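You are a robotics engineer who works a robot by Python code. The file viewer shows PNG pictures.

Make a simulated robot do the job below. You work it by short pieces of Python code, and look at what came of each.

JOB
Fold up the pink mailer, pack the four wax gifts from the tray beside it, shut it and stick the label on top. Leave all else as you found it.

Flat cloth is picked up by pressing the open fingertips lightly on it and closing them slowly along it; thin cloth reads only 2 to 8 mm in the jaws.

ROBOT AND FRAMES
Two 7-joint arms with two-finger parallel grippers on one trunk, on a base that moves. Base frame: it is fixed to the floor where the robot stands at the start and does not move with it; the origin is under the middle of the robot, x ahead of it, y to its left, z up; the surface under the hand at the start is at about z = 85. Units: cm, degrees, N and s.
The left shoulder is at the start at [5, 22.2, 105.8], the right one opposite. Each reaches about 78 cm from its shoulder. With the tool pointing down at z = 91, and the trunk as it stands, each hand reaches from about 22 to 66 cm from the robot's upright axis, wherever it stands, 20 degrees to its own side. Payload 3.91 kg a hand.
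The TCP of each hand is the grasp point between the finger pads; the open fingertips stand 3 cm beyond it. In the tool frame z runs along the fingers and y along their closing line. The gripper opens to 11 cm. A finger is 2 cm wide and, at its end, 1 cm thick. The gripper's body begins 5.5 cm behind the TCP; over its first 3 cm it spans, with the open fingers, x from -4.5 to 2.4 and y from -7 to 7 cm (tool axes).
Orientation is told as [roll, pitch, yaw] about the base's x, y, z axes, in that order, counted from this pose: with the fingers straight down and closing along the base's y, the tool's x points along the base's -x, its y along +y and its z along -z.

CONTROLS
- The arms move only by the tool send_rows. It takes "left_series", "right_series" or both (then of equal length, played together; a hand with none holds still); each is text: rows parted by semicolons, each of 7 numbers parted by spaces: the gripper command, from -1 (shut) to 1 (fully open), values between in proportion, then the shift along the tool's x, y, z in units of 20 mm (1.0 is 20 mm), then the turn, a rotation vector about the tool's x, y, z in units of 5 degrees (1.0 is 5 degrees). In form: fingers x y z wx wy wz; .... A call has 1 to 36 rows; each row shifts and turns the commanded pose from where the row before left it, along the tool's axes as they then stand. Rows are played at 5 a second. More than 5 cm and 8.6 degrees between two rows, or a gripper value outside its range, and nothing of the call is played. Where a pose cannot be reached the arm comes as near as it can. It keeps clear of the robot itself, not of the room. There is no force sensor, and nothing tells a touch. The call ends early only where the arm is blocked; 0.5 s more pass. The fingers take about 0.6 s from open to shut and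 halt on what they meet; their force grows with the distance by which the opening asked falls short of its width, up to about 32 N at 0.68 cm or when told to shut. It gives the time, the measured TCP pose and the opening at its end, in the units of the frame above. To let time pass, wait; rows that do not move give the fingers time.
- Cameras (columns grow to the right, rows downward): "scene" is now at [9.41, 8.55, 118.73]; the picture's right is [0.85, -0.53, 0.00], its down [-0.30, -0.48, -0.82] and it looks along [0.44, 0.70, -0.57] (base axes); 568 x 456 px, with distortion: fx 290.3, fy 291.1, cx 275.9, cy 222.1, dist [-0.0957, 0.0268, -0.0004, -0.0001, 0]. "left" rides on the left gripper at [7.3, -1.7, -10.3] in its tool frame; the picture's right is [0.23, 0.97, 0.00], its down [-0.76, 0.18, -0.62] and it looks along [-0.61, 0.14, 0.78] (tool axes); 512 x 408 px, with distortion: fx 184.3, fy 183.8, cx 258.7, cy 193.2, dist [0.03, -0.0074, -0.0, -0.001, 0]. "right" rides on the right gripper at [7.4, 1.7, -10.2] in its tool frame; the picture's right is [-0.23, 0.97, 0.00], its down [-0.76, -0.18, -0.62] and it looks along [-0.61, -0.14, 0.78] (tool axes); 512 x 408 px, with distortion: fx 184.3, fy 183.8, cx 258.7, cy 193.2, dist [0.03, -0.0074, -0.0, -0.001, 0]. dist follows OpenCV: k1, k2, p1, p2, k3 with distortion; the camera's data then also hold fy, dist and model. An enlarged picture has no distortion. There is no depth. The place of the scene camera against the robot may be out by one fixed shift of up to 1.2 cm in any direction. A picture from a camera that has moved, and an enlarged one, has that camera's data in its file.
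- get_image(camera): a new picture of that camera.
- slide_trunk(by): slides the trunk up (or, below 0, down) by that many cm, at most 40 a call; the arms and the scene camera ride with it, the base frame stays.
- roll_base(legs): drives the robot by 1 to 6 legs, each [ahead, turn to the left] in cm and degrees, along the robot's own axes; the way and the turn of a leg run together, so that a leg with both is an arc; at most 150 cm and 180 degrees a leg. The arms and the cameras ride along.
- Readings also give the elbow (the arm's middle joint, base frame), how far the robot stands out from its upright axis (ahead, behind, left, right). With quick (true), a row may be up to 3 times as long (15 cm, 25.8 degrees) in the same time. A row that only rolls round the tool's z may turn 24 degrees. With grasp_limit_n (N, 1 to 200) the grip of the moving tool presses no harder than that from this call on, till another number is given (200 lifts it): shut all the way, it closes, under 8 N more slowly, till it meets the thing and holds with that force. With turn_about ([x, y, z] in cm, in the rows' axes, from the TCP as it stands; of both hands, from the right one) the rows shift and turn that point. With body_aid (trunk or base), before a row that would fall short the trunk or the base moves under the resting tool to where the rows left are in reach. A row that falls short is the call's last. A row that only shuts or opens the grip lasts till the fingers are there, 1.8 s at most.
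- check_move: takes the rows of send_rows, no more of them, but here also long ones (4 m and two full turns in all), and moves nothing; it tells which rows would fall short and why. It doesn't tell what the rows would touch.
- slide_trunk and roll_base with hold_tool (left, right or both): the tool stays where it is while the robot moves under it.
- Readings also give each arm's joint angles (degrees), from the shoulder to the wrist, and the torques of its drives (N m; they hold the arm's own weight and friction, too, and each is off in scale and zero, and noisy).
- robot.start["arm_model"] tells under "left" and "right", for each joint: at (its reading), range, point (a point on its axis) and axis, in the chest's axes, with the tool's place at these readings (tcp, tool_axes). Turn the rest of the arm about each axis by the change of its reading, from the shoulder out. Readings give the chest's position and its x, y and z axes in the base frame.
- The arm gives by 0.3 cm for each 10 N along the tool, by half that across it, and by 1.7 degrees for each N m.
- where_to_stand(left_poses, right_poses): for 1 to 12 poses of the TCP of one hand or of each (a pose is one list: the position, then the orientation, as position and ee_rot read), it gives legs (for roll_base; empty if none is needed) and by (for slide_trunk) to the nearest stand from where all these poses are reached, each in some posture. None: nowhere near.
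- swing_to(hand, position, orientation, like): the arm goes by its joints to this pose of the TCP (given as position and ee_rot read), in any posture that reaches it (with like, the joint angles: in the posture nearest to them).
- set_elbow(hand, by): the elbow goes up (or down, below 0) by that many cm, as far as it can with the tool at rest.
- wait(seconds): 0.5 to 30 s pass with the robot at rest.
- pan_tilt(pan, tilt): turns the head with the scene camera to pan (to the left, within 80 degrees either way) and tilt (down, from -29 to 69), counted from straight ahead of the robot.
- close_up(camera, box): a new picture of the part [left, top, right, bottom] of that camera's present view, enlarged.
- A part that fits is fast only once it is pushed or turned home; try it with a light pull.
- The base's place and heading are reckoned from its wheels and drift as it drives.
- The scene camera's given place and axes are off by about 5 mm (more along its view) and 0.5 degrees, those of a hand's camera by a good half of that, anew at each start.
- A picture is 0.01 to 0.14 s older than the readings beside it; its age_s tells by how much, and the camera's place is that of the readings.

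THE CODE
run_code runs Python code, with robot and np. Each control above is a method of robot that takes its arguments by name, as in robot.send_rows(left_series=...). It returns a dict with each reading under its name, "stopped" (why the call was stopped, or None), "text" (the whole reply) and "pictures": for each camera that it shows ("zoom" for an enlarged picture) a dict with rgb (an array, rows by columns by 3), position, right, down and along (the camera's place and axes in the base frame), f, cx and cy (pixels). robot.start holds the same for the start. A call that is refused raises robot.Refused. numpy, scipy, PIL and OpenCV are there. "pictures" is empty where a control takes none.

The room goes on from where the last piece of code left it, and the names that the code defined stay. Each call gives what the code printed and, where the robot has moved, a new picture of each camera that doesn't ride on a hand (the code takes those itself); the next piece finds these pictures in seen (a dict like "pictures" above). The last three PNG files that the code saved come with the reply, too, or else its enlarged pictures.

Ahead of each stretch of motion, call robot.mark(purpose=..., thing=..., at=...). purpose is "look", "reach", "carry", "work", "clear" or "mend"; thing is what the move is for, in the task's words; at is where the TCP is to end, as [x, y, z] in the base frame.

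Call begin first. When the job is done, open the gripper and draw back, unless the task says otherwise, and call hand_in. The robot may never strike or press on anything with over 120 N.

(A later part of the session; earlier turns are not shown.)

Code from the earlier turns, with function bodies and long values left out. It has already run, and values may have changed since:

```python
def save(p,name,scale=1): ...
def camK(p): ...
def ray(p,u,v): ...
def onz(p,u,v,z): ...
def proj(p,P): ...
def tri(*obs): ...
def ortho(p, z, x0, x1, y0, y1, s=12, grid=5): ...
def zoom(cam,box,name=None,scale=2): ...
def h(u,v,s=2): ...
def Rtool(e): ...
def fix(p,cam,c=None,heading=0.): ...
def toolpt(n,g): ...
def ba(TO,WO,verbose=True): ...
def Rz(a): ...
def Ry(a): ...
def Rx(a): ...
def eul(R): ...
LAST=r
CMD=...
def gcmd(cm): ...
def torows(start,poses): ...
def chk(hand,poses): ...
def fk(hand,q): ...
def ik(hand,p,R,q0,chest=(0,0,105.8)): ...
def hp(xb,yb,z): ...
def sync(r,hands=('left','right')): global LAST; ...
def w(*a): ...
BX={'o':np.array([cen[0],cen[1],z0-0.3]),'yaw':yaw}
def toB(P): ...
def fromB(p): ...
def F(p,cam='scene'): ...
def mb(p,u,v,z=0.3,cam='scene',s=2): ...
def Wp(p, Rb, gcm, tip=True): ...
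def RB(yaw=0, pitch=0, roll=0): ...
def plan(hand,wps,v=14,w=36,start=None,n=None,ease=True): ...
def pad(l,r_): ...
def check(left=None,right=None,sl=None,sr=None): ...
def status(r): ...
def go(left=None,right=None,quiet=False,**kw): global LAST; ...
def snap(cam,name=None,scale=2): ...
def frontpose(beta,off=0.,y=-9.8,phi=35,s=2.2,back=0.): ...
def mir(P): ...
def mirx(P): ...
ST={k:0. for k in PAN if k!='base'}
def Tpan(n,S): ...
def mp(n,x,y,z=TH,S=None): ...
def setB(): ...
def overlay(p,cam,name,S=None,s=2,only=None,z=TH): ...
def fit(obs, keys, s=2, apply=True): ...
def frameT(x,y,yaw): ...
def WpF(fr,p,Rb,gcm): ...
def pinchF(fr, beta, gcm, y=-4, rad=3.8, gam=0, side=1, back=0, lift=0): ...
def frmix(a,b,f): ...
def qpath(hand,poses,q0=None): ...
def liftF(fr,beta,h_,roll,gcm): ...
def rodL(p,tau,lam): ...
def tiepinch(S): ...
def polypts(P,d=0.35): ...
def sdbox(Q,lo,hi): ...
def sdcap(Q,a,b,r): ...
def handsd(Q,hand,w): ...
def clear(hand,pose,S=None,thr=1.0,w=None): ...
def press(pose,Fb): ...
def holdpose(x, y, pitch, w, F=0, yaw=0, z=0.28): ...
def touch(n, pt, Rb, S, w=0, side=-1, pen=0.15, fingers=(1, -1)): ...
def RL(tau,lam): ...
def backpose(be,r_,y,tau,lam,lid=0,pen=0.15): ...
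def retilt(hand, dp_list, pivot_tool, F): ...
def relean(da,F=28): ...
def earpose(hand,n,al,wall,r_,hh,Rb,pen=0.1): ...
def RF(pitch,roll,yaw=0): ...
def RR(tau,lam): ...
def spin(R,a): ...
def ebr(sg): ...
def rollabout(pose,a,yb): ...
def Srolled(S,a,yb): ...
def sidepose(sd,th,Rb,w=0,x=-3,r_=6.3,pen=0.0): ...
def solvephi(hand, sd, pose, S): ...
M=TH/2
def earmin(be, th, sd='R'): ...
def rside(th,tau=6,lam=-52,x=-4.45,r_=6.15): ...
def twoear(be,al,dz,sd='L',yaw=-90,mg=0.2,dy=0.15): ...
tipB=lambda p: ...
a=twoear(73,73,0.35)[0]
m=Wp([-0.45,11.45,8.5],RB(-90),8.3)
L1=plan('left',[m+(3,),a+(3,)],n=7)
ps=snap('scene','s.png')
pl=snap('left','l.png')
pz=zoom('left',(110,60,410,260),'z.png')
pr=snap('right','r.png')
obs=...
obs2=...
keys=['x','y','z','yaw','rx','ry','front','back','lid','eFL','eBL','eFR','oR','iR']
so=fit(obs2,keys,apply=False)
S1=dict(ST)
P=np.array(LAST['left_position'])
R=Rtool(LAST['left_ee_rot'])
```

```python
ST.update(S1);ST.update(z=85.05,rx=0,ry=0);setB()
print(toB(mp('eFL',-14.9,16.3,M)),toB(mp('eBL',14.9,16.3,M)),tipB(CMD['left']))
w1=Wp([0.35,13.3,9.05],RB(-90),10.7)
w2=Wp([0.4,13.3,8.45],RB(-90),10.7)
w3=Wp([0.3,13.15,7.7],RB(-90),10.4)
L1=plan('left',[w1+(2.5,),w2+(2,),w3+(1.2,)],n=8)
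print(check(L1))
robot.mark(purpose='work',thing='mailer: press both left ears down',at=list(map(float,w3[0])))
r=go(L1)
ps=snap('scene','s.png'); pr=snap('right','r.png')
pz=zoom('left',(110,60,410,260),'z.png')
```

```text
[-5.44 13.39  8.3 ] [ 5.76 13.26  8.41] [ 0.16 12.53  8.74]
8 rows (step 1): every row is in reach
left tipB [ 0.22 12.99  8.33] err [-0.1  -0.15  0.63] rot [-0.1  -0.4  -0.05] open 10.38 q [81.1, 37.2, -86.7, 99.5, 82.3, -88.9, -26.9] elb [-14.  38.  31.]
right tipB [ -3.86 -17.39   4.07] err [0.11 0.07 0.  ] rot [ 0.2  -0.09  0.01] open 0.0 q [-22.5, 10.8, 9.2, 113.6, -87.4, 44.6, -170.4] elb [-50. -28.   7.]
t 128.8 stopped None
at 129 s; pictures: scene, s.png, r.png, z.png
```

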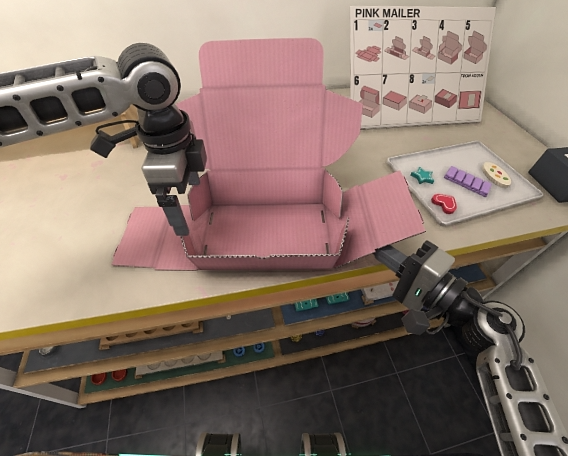

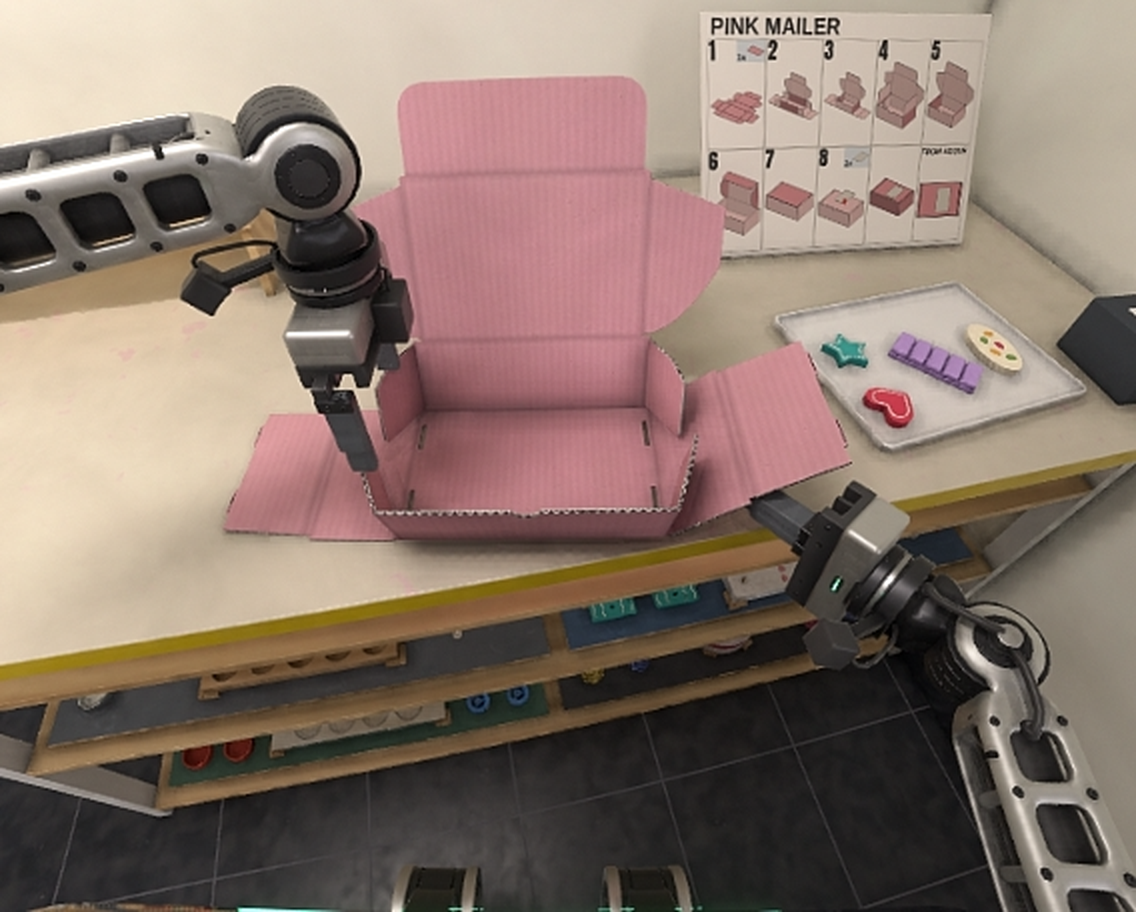

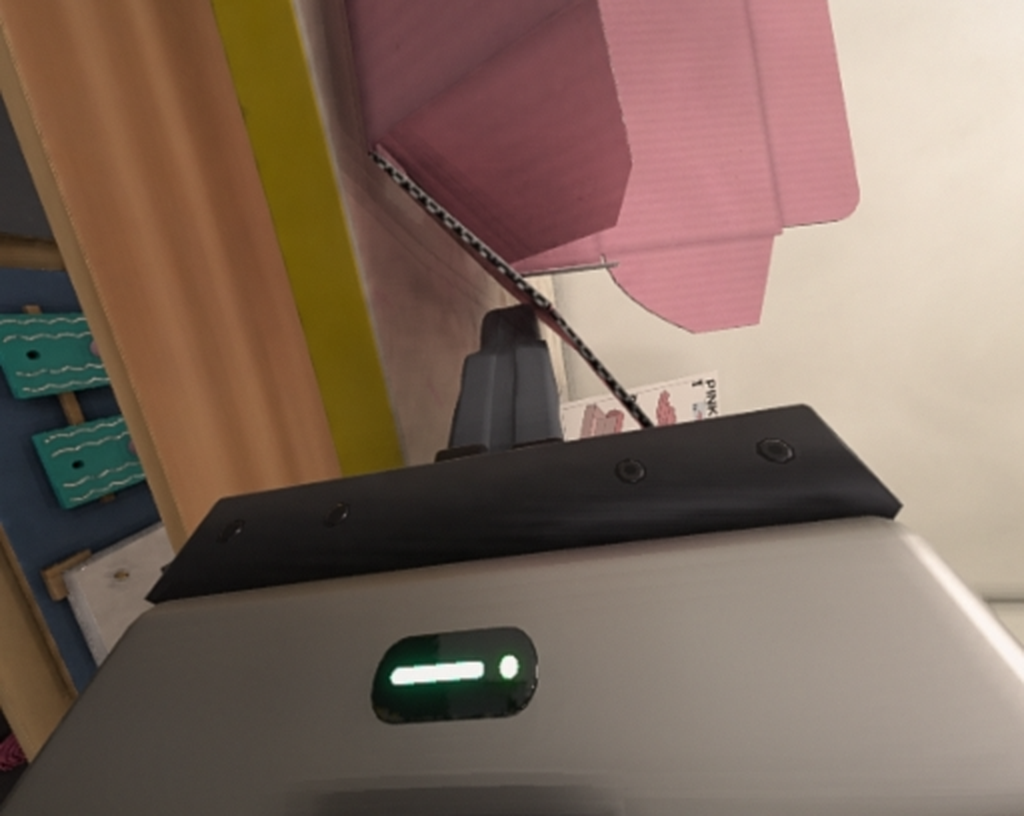

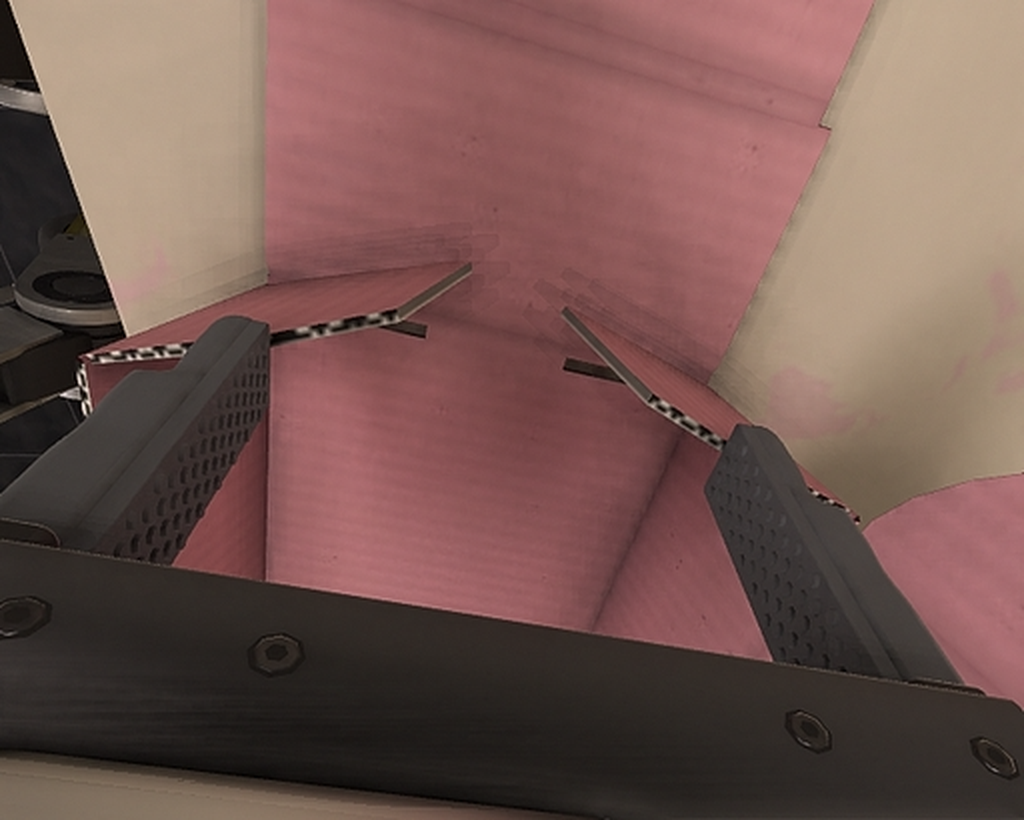

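```python
def shiftB(p,d): return (p[0]+Rz(BX['yaw'])@np.array(d,float),p[1],p[2])
Lb=[shiftB(twoear(*a,mg=0.45,dy=0.2)[0],[0.22,0,0]) for a in [(76,79,-0.6),(80,88,-0.6),(84.5,96,-0.6),(89,101,-0.6),(91.5,103,-0.75)]]
for p in Lb: print(tipB(p),round((p[2]+1)*5.5,2))
L1=plan('left',[p+(1.5,) for p in Lb[:3]],n=12)
R1=[tuple(CMD['right'])]*3+plan('right',[rside(48,x=-4.35),rside(53,x=-4.35)],n=9)
print(tipB(R1[-1]),check(L1,R1))
robot.mark(purpose='work',thing='mailer: front and back walls upright by their left ears, right side wall up',at=list(map(float,Lb[-1][0])))
r=go(L1,R1)
ps=snap('scene','s.png'); pr=snap('right','r.png')
pz=zoom('left',(110,60,410,260),'z.png')
```

```text
[ 0.22 12.68  7.69] 9.37
[ 0.22 11.94  7.49] 8.08
[ 0.22 11.29  7.2 ] 6.89
[ 0.22 10.88  6.86] 5.84
[ 0.22 10.72  6.51] 5.28
[ -3.85 -16.52   4.13] 12 rows (step 1): every row is in reach
left tipB [ 0.2  11.18  7.98] err [-0.01 -0.11  0.78] rot [-0.    0.1   0.05] open 6.8 q [80.6, 33.8, -86.7, 97.9, 82.0, -89.1, -25.2] elb [-14.  36.  31.]
right tipB [ -3.86 -16.51   4.23] err [-0.02  0.01  0.09] rot [ 0.26 -0.18 -0.15] open 0.0 q [-22.9, 9.6, 7.7, 114.8, -90.0, 42.5, -169.2] elb [-50. -28.   7.]
t 132.0 stopped None
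at 132 s; pictures: scene, s.png, r.png, z.png
```

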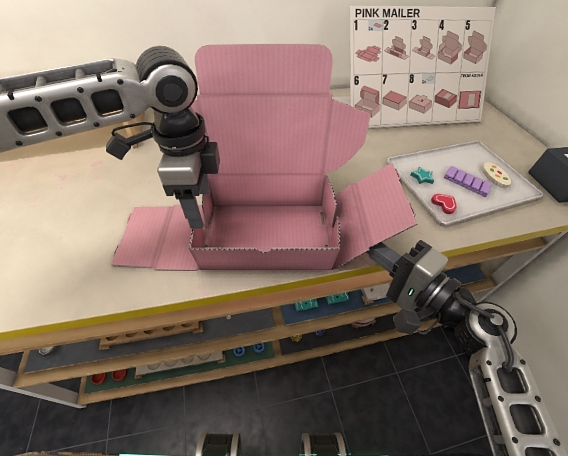

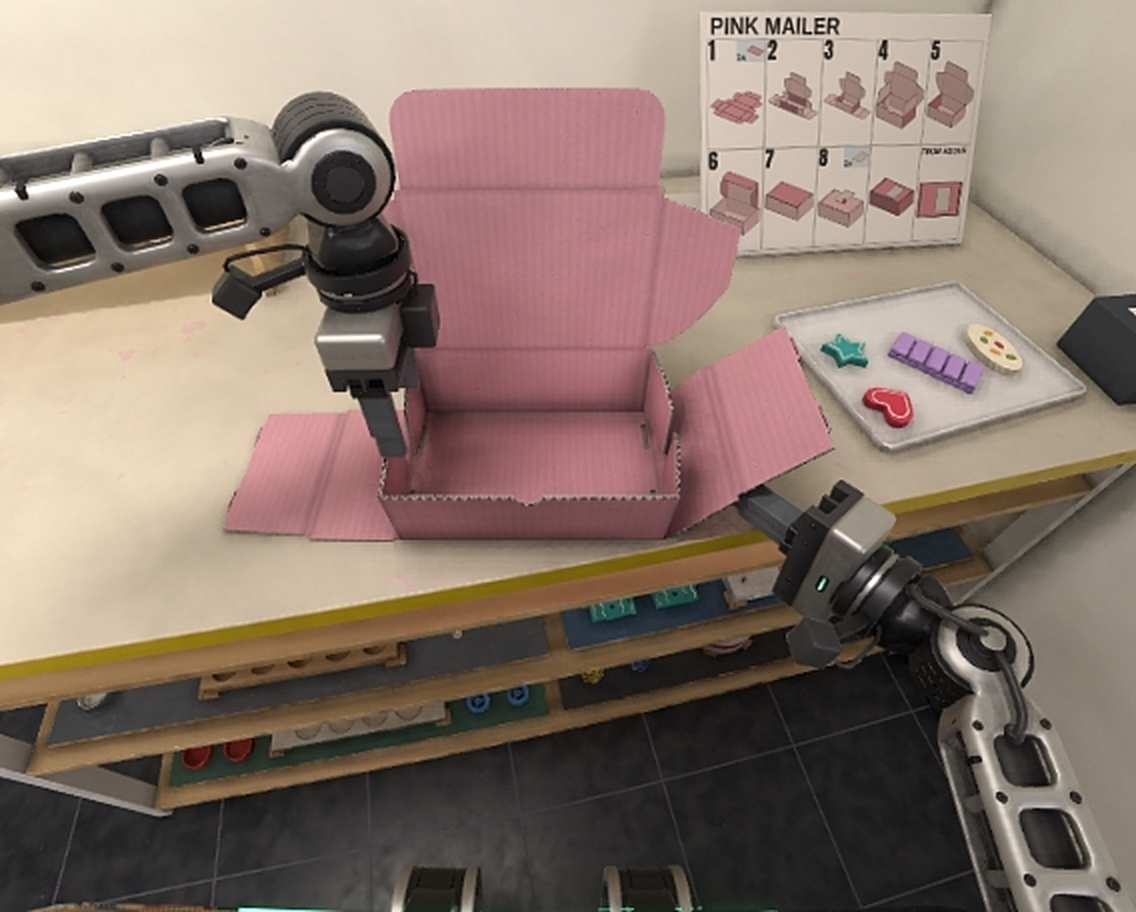

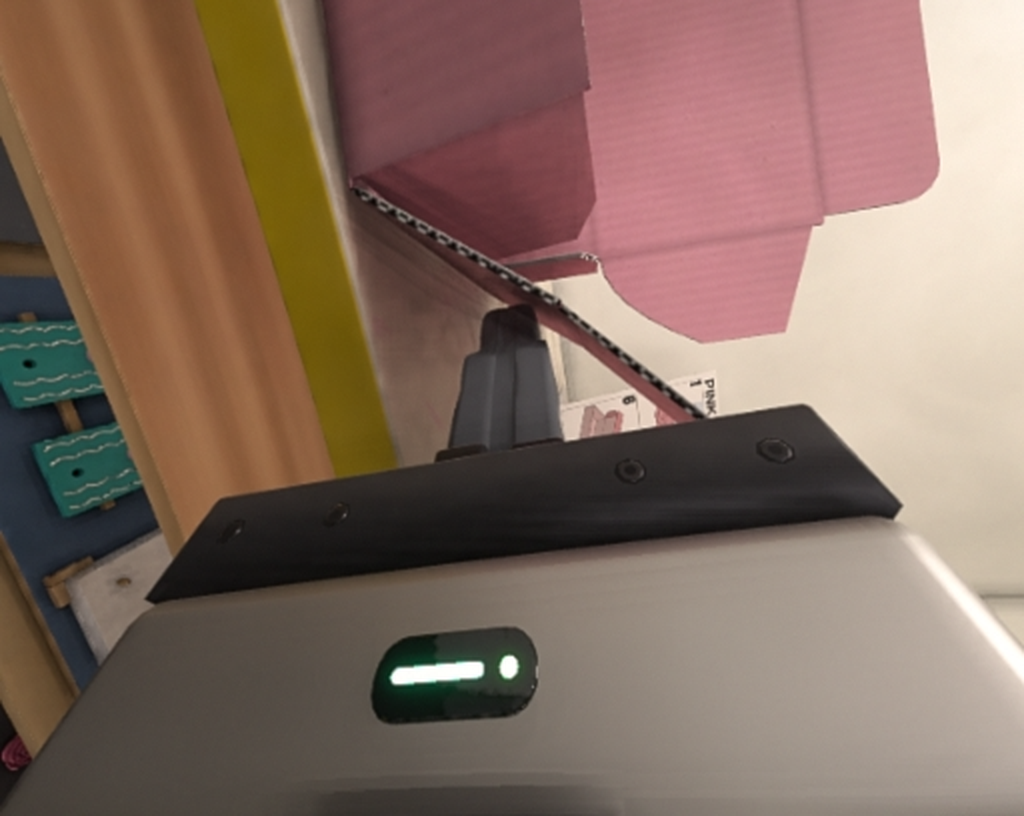

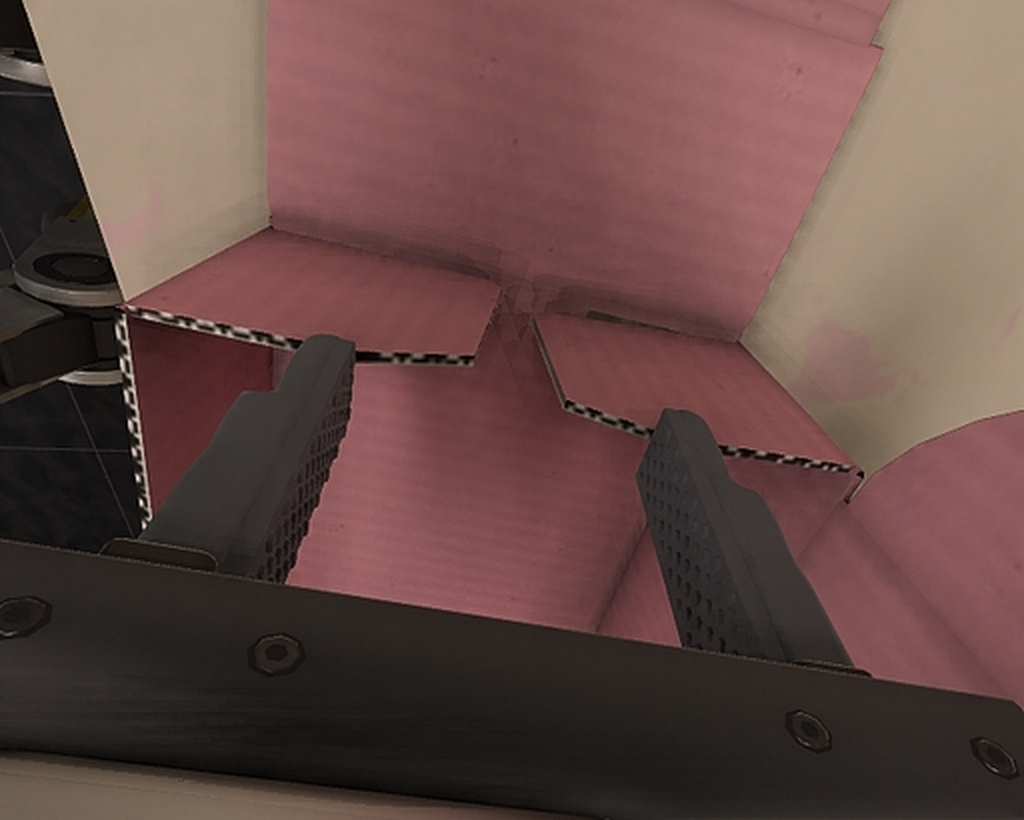

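```python
l4=Wp([0.18,10.88,6.95],RB(-90),5.7);l5=Wp([0.18,10.7,6.62],RB(-90),4.95)
L1=plan('left',[l4+(1.2,),l5+(1.2,)],n=8)
R1=plan('right',[rside(60,x=-4.35),rside(70,x=-4.3),rside(76,x=-4.2)],n=10)
print(tipB(R1[-1]),check(L1,R1))
r=go(L1,R1)
ps=snap('scene','s.png'); pr=snap('right','r.png')
pz=zoom('left',(110,60,410,260),'z.png')
```

```text
[ -3.67 -14.37   5.56] 10 rows (step 1): every row is in reach
left tipB [ 0.19 10.72  7.46] err [-0.    0.01  0.84] rot [ 0.2  -0.3   0.05] open 4.79 q [80.1, 32.9, -87.0, 97.5, 81.2, -88.7, -24.6] elb [-13.  36.  30.]
right tipB [ -3.66 -14.27   5.52] err [ 0.01  0.09 -0.06] rot [ 0.26 -0.17 -0.05] open 0.0 q [-22.6, 8.8, 4.5, 118.1, -96.2, 40.3, -163.8] elb [-50. -27.   7.]
t 134.2 stopped None
at 134 s; pictures: scene, s.png, r.png, z.png
```

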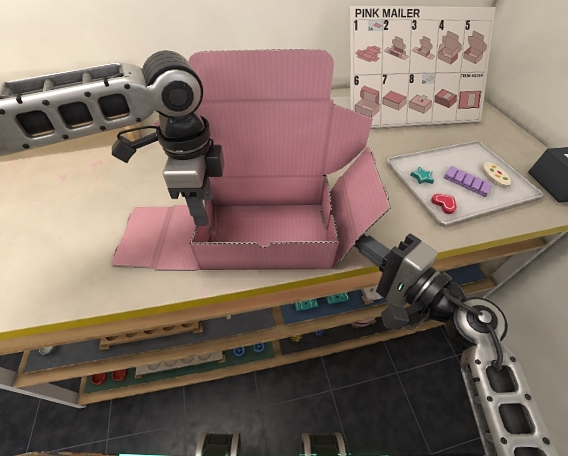

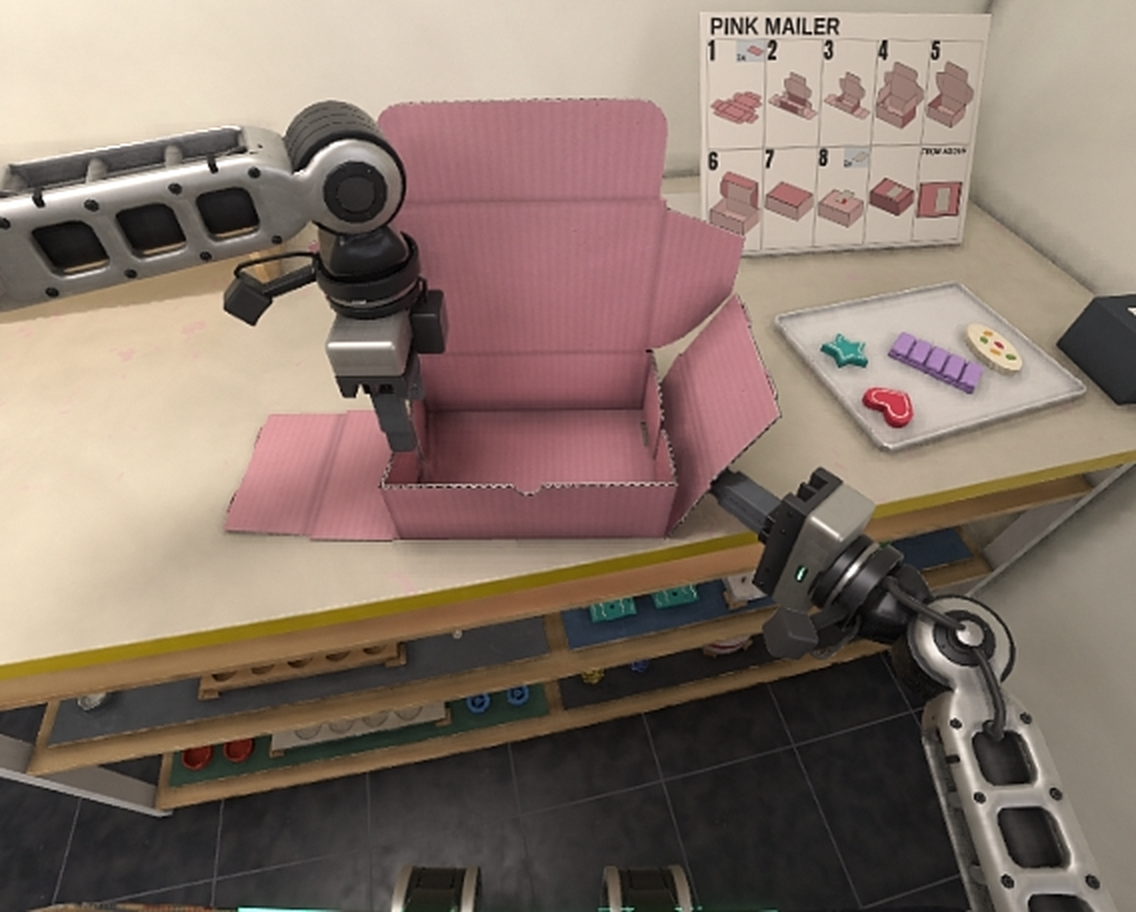

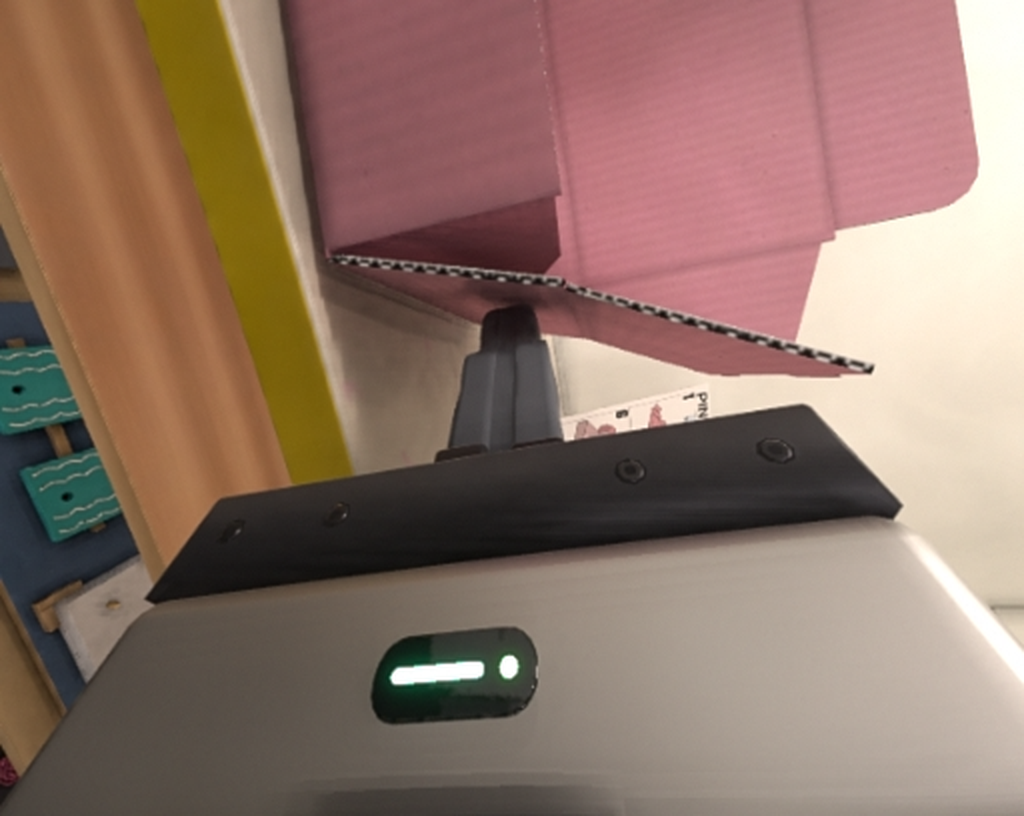

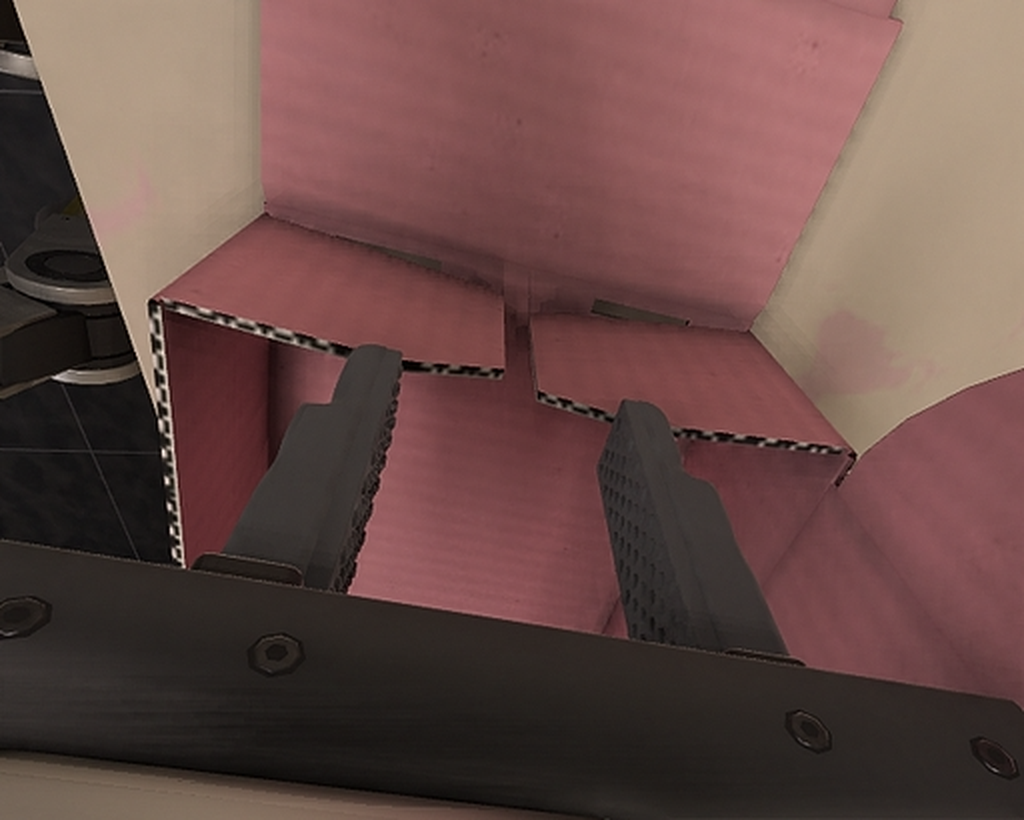

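```python
ST.update(front=89,back=89,lid=0,eFL=100,eBL=100,eFR=89,eBR=89,oR=76,iR=-12,sR=0)
obs=[(ps,'scene',(225,529),'iL',(-7.07,27.87)),
(ps,'scene',(270,415),'iL',(7.07,27.87)),
(ps,'scene',(398,540),'base',(-7.65,11.85,0)),
(ps,'scene',(668,536),'base',(-7.65,-11.85,0)),
(ps,'scene',(384,486),'front',(-15.42,11.58,M)),
(ps,'scene',(675,484),'front',(-15.42,-11.58,M)),
(ps,'scene',(665,201),'lid',(30.25,-10.75)),
(pz,'left',(155,303),'front',(-15.3,11.58,M)),
(pz,'left',(503,373),'eFL',(-13.65,18.75,M)),
(pz,'left',(539,398),'eBL',(13.65,18.75,M)),
(pz,'left',(853,455),'back',(15.2,11.58,M)),
(pz,'left',(901,21),'oL',(7.75,19.65)),
(pz,'left',(265,212),'oL',(-7.75,11.85)),
(ps,'scene',(781,414),'iR',(-7.07,-27.87)),(ps,'scene',(736,294),'iR',(7.07,-27.87)),
(pr,'right',(330,259),'oR',(-7.75,-11.85,M)),(pr,'right',(564,283),'oR',(-7.75,-19.65,M)),(pr,'right',(872,369),'iR',(-7.07,-27.87,M)),(pr,'right',(560,194),'front',(-15.42,-11.58,0)),
(pr,'right',(835,238),'lid',(30.25,-10.75))]
so=fit(obs,['x','y','z','rx','ry','yaw','front','back','lid','eFL','eBL','oR','iR'],apply=False)
so=fit(obs,['x','y','yaw','front','back','lid','eFL','eBL','oR','iR']);print(so.fun.round(2))
setB()
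overlay(ps,'scene','s.png');overlay(pz,'left','l.png');overlay(pr,'right','r.png')
status(LAST)
```

```text
fit {'x': 34.66, 'y': 60.49, 'z': 85.17, 'rx': -0.93, 'ry': -0.26, 'yaw': 10.76, 'front': 90.59, 'back': 90.08, 'lid': -1.93, 'eFL': 95.15, 'eBL': 98.35, 'oR': 73.94, 'iR': -11.74} max res 0.28
fit {'x': 34.69, 'y': 60.57, 'yaw': 11.08, 'front': 90.42, 'back': 90.17, 'lid': -1.23, 'eFL': 94.6, 'eBL': 97.99, 'oR': 74.6, 'iR': -11.48} max res 0.48
[ 0.08  0.15  0.15  0.12  0.02  0.11  0.11 -0.07  0.03  0.25  0.18  0.13  0.23  0.05  0.17 -0.13  0.03 -0.1  -0.12  0.36 -0.26 -0.09  0.02  0.02  0.   -0.01
  0.    0.   -0.01  0.01 -0.    0.   -0.    0.11 -0.18  0.01  0.17  0.11 -0.07  0.27  0.28  0.16  0.17  0.15  0.21 -0.13  0.   -0.15 -0.07  0.14 -0.12  0.07
  0.35 -0.2  -0.07  0.07 -0.31  0.16  0.28 -0.48  0.    0.   -0.    0.    0.   -0.   -0.   -0.   -0.    0.  ]
left tipB [-0.26 10.64  7.46] err [-0.    0.01  0.84] rot [ 0.2  -0.3   0.05] open 4.79 q [80.1, 32.9, -87.0, 97.5, 81.2, -88.7, -24.6] elb [-14.  36.  30.]
right tipB [ -4.08 -14.35   5.52] err [ 0.01  0.09 -0.06] rot [ 0.26 -0.17 -0.05] open 0.0 q [-22.6, 8.8, 4.5, 118.1, -96.2, 40.3, -163.8] elb [-50. -27.   7.]
t 134.2 stopped None
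at 134 s; pictures: s.png, l.png, r.png
```

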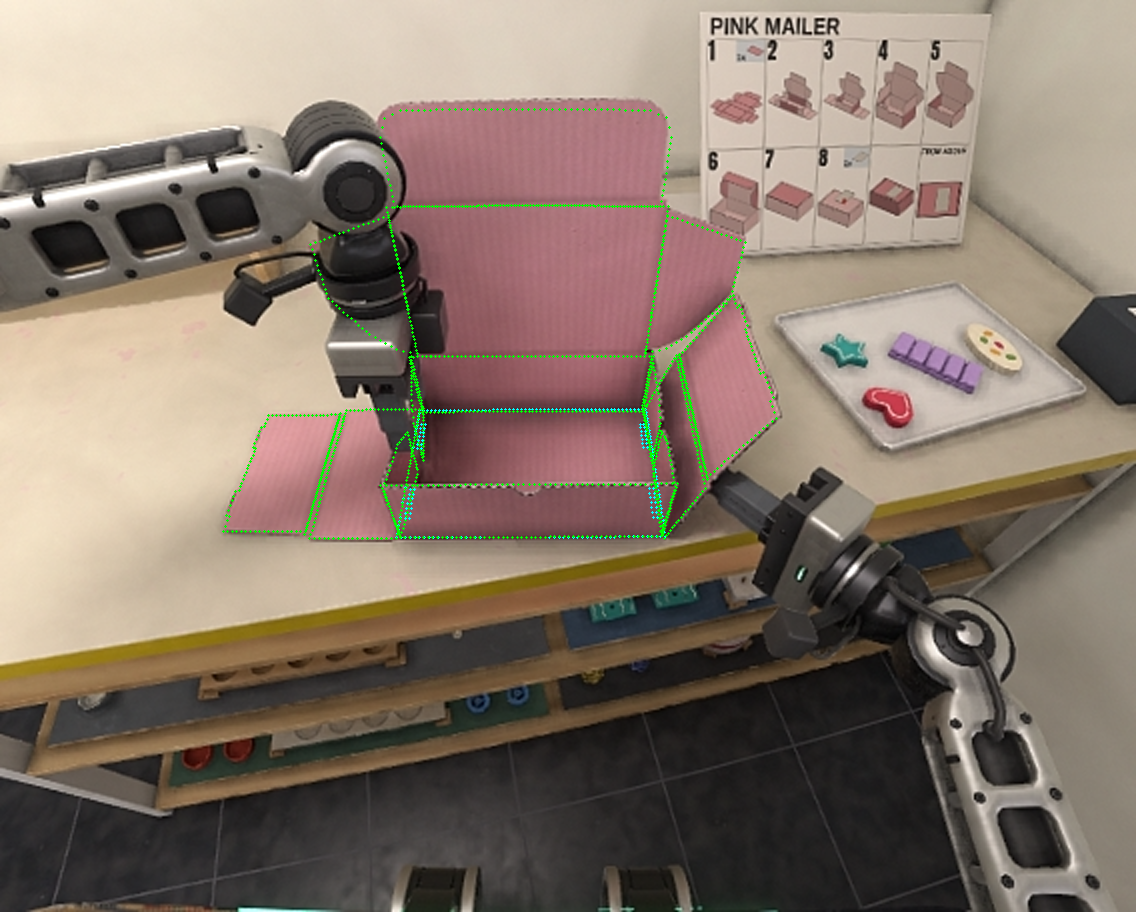

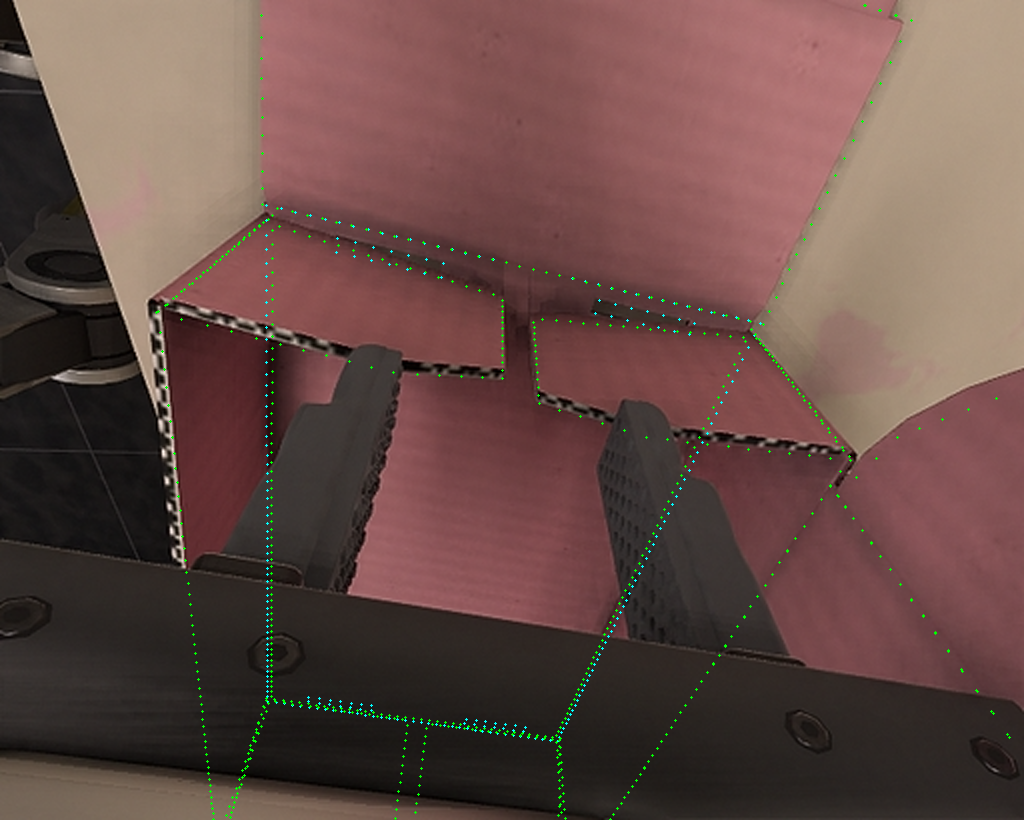

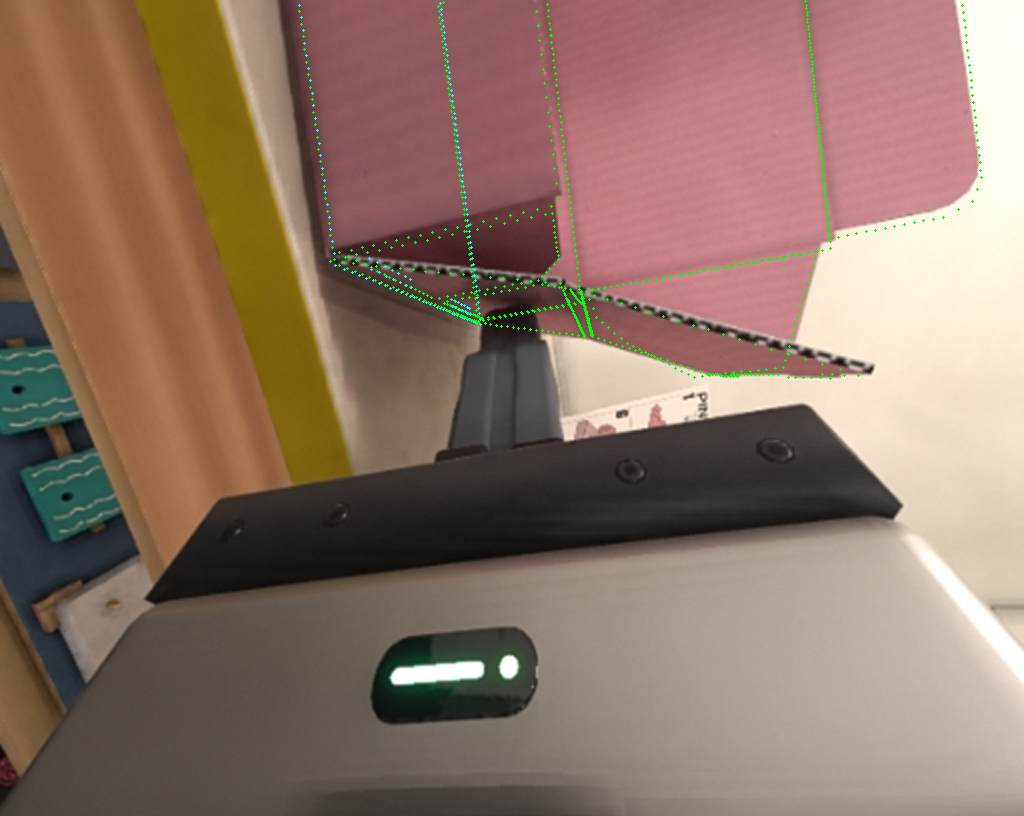

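```python
ST.update(eFR=89,eBR=89)
A2=[(82,8,-42,0.0,6.2,-4.2),(87,12,-30,1.2,6.25,-3.8),(88.5,17,-20,3.5,6.3,-3.4),(88.5,20,-18,7,6.3,-3.2),(88.5,35,-14,7.4,6.3,-3),(88.5,50,-10,7.2,6.3,-2.6),(88.5,65,-6,6.7,6.3,-2.4),(88.5,78,-3,6.3,6.2,-2.2),(88.5,90,0,5.9,6.0,-2),(88.5,90,0,5.3,4.6,-2),(88.5,90,0,4.4,3.5,-2),(88.5,90,0,3.2,2.6,-2),(88.5,90,0,2,2.15,-2),(88.5,90,0,0.9,2.0,-2)]
def rollposes(hand,sd,A):
    out=[]
    for th,tau,lam,w,r_,x in A:
        Rb=RR(tau,lam) if sd=='R' else RL(tau,lam)
        p,S=sidepose(sd,th,Rb,w=w,x=x,r_=r_)
        phi,s,S2=solvephi(hand,sd,p,S)
        if phi==0: S2['s'+sd]=S2['i'+sd]=-5
        c=clear(hand,p,S2,thr=0.9)
        print((th,tau,lam,w,r_),tipB(p),'phi',phi,'s %.1f'%s,c);out.append(p)
    return out
RP=rollposes('right','R',A2)
R1=plan('right',RP,v=6,w=25)
print(check(None,R1))
```

```text
(82, 8, -42, 0.0, 6.2) [ -3.56 -13.64   5.85] phi 200 s 0.0 {'oR:f+': -0.05, 'oR:f-': 0.2, 'sR:f+': 0.86, 'iR:f+': 0.06, 'iR:f-': 0.02}
(87, 12, -30, 1.2, 6.25) [ -2.94 -12.68   7.24] phi 200 s 0.0 {'eFR:f+': 0.52, 'eFR:f-': 0.58, 'oR:f+': -0.2, 'oR:f-': -0.01, 'sR:f+': -0.21, 'iR:f+': 0.22, 'iR:f-': 0.01}
(88.5, 17, -20, 3.5, 6.3) [ -2.45 -11.99   8.34] phi 32.0 s 1.7 {'eFR:f-': 0.41, 'oR:f-': 0.01, 'iR:f+': 0.01}
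(88.5, 20, -18, 7, 6.3) [ -2.08 -11.3    9.92] phi 27.0 s 5.2 {'eFR:f-': 0.44, 'oR:f-': 0.06, 'iR:f+': 0.05}
(88.5, 35, -14, 7.4, 6.3) [ -1.82 -10.31   9.55] phi 46.0 s 5.7 {'eFR:f-': 0.42, 'oR:f-': -0.01, 'iR:f+': 0.07}
(88.5, 50, -10, 7.2, 6.3) [-1.59 -9.58  8.79] phi 65.0 s 5.7 {'eFR:f-': 0.44, 'oR:f-': 0.02, 'sR:f-': 0.85, 'iR:f+': 0.06}
(88.5, 65, -6, 6.7, 6.3) [-1.74 -9.21  7.86] phi 84.0 s 5.7 {'eFR:f-': 0.44, 'oR:f-': 0.02, 'sR:f-': 0.56, 'iR:f+': 0.07}
(88.5, 78, -3, 6.3, 6.2) [-1.86 -9.1   6.99] phi 100.0 s 5.6 {'eFR:f-': 0.42, 'oR:f-': 0.02, 'sR:f-': 0.26, 'iR:f+': 0.06, 'iR:f-': 0.74}
(88.5, 90, 0, 5.9, 6.0) [-2.   -9.17  6.13] phi 115.0 s 5.8 {'eFR:f-': 0.41, 'oR:f-': -0.07, 'sR:f-': -0.07, 'iR:f+': 0.09, 'iR:f-': 0.39}
(88.5, 90, 0, 5.3, 4.6) [-2.   -9.44  4.73] phi 129.0 s 5.9 {'eFR:f-': 0.37, 'oR:f-': -0.1, 'sR:f-': -0.1, 'iR:f+': 0.04, 'iR:f-': 0.39}
(88.5, 90, 0, 4.4, 3.5) [-2.   -9.86  3.63] phi 142.0 s 5.9 {'eFR:f-': 0.34, 'oR:f-': -0.13, 'sR:f-': -0.13, 'iR:f+': 0.02, 'iR:f-': 0.38}
(88.5, 90, 0, 3.2, 2.6) [ -2.   -10.43   2.73] phi 157.0 s 6.0 {'eFR:f-': 0.32, 'oR:f-': -0.16, 'sR:f-': -0.16, 'iR:f+': 0.12, 'iR:f-': 0.38}
(88.5, 90, 0, 2, 2.15) [ -2.   -11.02   2.28] phi 169.0 s 5.9 {'eFR:f-': 0.31, 'oR:f-': -0.17, 'sR:f-': -0.17, 'iR:f+': 0.08, 'iR:f-': 0.38}
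(88.5, 90, 0, 0.9, 2.0) [ -2.   -11.57   2.13] phi 180.0 s 5.8 {'eFR:f+': 0.33, 'eFR:f-': 0.3, 'oR:f+': 0.66, 'oR:f-': -0.17, 'sR:f+': 0.25, 'sR:f-': -0.17, 'iR:f+': 0.1, 'iR:f-': 0.38}
29 rows (step 1): every row is in reach
at 134 s; pictures: scene
```

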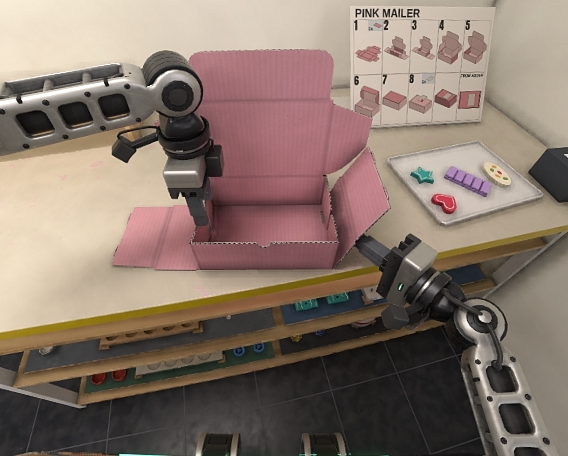

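```python
A2=[(83,1,-49,0.0,6.4,-4.4),(88,-2,-45,0.0,6.5,-4.2),(88.3,-2,-40,3,6.0,-4.0),(88.3,4,-33,6.3,5.8,-3.7),(88.5,20,-24,7.4,5.8,-3.4),(88.5,35,-17,7.7,5.8,-3.1),(88.5,50,-11,7.5,5.8,-2.8),(88.5,65,-6,7.0,5.8,-2.5),(88.5,78,-3,6.4,5.8,-2.2),(88.5,90,0,5.8,5.6,-2),(88.5,90,0,5.3,4.6,-2),(88.5,90,0,4.4,3.5,-2),(88.5,90,0,3.2,2.6,-2),(88.5,90,0,2,2.15,-2),(88.5,90,0,0.9,2.0,-2)]
def solvephi(hand,sd,pose,S):
    P,R,gv=pose;w=(gv+1)*5.5;f=-1 if sd=='L' else 1
    C=np.array([[x,f*y,z] for x in(-1,1) for y,z in((w/2,3),(w/2+1,3))])@R.T+P
    if w<1.5: return 0,0,dict(S)
    for phi in np.arange(-10,200,1.):
        S2=dict(S);S2['s'+sd]=S2['i'+sd]=phi/2;T=np.linalg.inv(Tpan('i'+sd,S2));Q=C@T[:3,:3].T+T[:3,3]
        if Q[:,2].max()<=0: k=Q[:,2].argmax();return phi,abs(Q[k,1])-20.2,S2
    return 200,0,S2
RP=rollposes('right','R',A2[:-1])
R1=plan('right',RP,v=6,w=25)
print(check(None,R1))
print(qpath('right',RP).round(0))
```

```text
(83, 1, -49, 0.0, 6.4) [ -3.8  -13.56   6.23] phi 0 s 0.0 {'oR:f+': 0.03, 'oR:f-': 0.13, 'sR:f+': 0.51, 'tbl:body': 0.68}
(88, -2, -45, 0.0, 6.5) [ -3.55 -12.88   6.61] phi 0 s 0.0 {'eFR:f+': 0.46, 'eFR:f-': 0.44, 'oR:f+': -0.04, 'oR:f-': -0.04, 'sR:f+': 0.2, 'iR:f+': 0.73, 'tbl:body': 0.41}
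(88.3, -2, -40, 3, 6.0) [ -3.34 -12.81   8.1 ] phi 3.0 s 1.1 {'eFR:f-': 0.4, 'oR:f-': 0.04, 'iR:f+': 0.07}
(88.3, 4, -33, 6.3, 5.8) [ -2.81 -12.49   9.47] phi 8.0 s 4.1 {'eFR:f-': 0.44, 'oR:f-': 0.03, 'iR:f+': 0.03}
(88.5, 20, -24, 7.4, 5.8) [ -2.08 -11.36   9.62] phi 28.0 s 5.1 {'eFR:f-': 0.41, 'oR:f-': -0.02, 'iR:f+': 0.03}
(88.5, 35, -17, 7.7, 5.8) [ -1.73 -10.29   9.18] phi 49.0 s 5.5 {'eFR:f-': 0.41, 'oR:f-': 0.07, 'iR:f+': 0.1}
(88.5, 50, -11, 7.5, 5.8) [-1.68 -9.48  8.38] phi 69.0 s 5.8 {'eFR:f-': 0.4, 'oR:f-': 0.04, 'iR:f+': 0.08}
(88.5, 65, -6, 7.0, 5.8) [-1.82 -9.06  7.43] phi 88.0 s 5.9 {'eFR:f-': 0.41, 'oR:f-': 0.03, 'sR:f-': 0.75, 'iR:f+': 0.08}
(88.5, 78, -3, 6.4, 5.8) [-1.86 -9.04  6.6 ] phi 104.0 s 5.7 {'eFR:f-': 0.41, 'oR:f-': 0.03, 'sR:f-': 0.34, 'iR:f+': 0.12, 'iR:f-': 0.83}
(88.5, 90, 0, 5.8, 5.6) [-2.   -9.21  5.73] phi 119.0 s 5.8 {'eFR:f-': 0.4, 'oR:f-': -0.08, 'sR:f-': -0.08, 'iR:f+': 0.09, 'iR:f-': 0.39}
(88.5, 90, 0, 5.3, 4.6) [-2.   -9.44  4.73] phi 129.0 s 5.9 {'eFR:f-': 0.37, 'oR:f-': -0.1, 'sR:f-': -0.1, 'iR:f+': 0.04, 'iR:f-': 0.39}
(88.5, 90, 0, 4.4, 3.5) [-2.   -9.86  3.63] phi 142.0 s 5.9 {'eFR:f-': 0.34, 'oR:f-': -0.13, 'sR:f-': -0.13, 'iR:f+': 0.02, 'iR:f-': 0.38}
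(88.5, 90, 0, 3.2, 2.6) [ -2.   -10.43   2.73] phi 157.0 s 6.0 {'eFR:f-': 0.32, 'oR:f-': -0.16, 'sR:f-': -0.16, 'iR:f+': 0.12, 'iR:f-': 0.38}
(88.5, 90, 0, 2, 2.15) [ -2.   -11.02   2.28] phi 169.0 s 5.9 {'eFR:f-': 0.31, 'oR:f-': -0.17, 'sR:f-': -0.17, 'iR:f+': 0.08, 'iR:f-': 0.38}
29 rows (step 1): right hand would fall short: row 3 (row 3: joint 7 at its end (1 is at the shoulder); short by 0.5 cm and 4.0 degrees; another posture of the arm reaches the last pose; with body_aid the robot looks for a place from which the rows are in reach)
[[ -20.    4.    7.  115.  -90.   47. -172.    0.]
 [ -17.    1.   10.  112.  -90.   55. -172.    1.]
 [ -13.    2.   11.  111.  -87.   61. -172.    0.]
 [  -8.    9.    9.  112.  -91.   65. -161.    0.]
 [   3.   17.    2.  113. -102.   75. -145.    0.]
 [  15.   21.   -7.  111. -110.   86. -136.    0.]
 [  26.   22.  -17.  108. -116.   96. -132.    0.]
 [  35.   20.  -27.  105. -123.  106. -129.    0.]
 [  41.   17.  -36.  101. -129.  113. -127.    0.]
 [  49.   17.  -49.   98. -129.  115. -124.    0.]
 [  48.   18.  -50.   97. -130.  114. -125.    0.]
 [  47.   19.  -50.   97. -131.  112. -126.    0.]
 [  46.   20.  -50.   97. -131.  111. -126.    0.]
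 [  45.   21.  -50.   97. -131.  110. -127.    0.]]
at 134 s; pictures: scene
```

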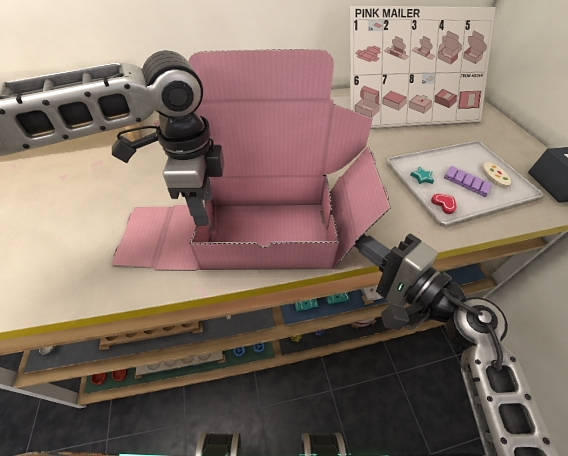

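```python
for tau,lam,sp in((6,-50,10),(6,-50,-10),(6,-50,0),(3,-50,8),(3,-50,-8),(0,-52,10),(-4,-52,10),(-8,-52,15)):
    Rb=spin(RR(tau,lam),sp);p,S=sidepose('R',88.3,Rb,w=3,x=-4,r_=6)
    print(tau,lam,sp,'y axis',Rb[:,1].round(2),solvephi('right','R',p,S)[:2],qpath('right',[p]).round(0))
```

```text
6 -50 10 y axis [ 0.19 -0.07  0.98] (np.float64(-3.0), np.float64(2.0924093413779623)) [[ -19.    8.    4.  121. -103.   44. -146.    0.]]
6 -50 -10 y axis [-0.03  0.2   0.98] (np.float64(35.0), np.float64(0.9633814729079297)) [[ -20.   10.    2.  122. -104.   41. -164.    0.]]
6 -50 0 y axis [0.08 0.07 0.99] (np.float64(16.0), np.float64(1.0198498306720332)) [[ -19.    9.    3.  121. -104.   42. -155.    0.]]
3 -50 8 y axis [ 0.13 -0.07  0.99] (np.float64(-3.0), np.float64(2.1400850531663487)) [[ -19.    8.    3.  119.  -97.   42. -154.    0.]]
3 -50 -8 y axis [-0.05  0.14  0.99] (np.float64(26.0), np.float64(0.9770871087106521)) [[ -20.    9.    2.  120.  -97.   40. -169.    0.]]
0 -52 10 y axis [ 0.11 -0.14  0.98] (np.float64(-10.0), np.float64(2.2383286495419306)) [[ -21.    6.    4.  118.  -92.   40. -159.    0.]]
-4 -52 10 y axis [ 0.05 -0.18  0.98] (np.float64(-10.0), np.float64(2.3018432391534738)) [[ -21.    3.    6.  115.  -84.   43. -168.    0.]]
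-8 -52 15 y axis [ 0.05 -0.29  0.96] (np.float64(-10.0), np.float64(1.378313126602965)) [[ -20.   -0.    8.  111.  -78.   46. -170.    0.]]
at 134 s; pictures: none, as the robot has not moved
```

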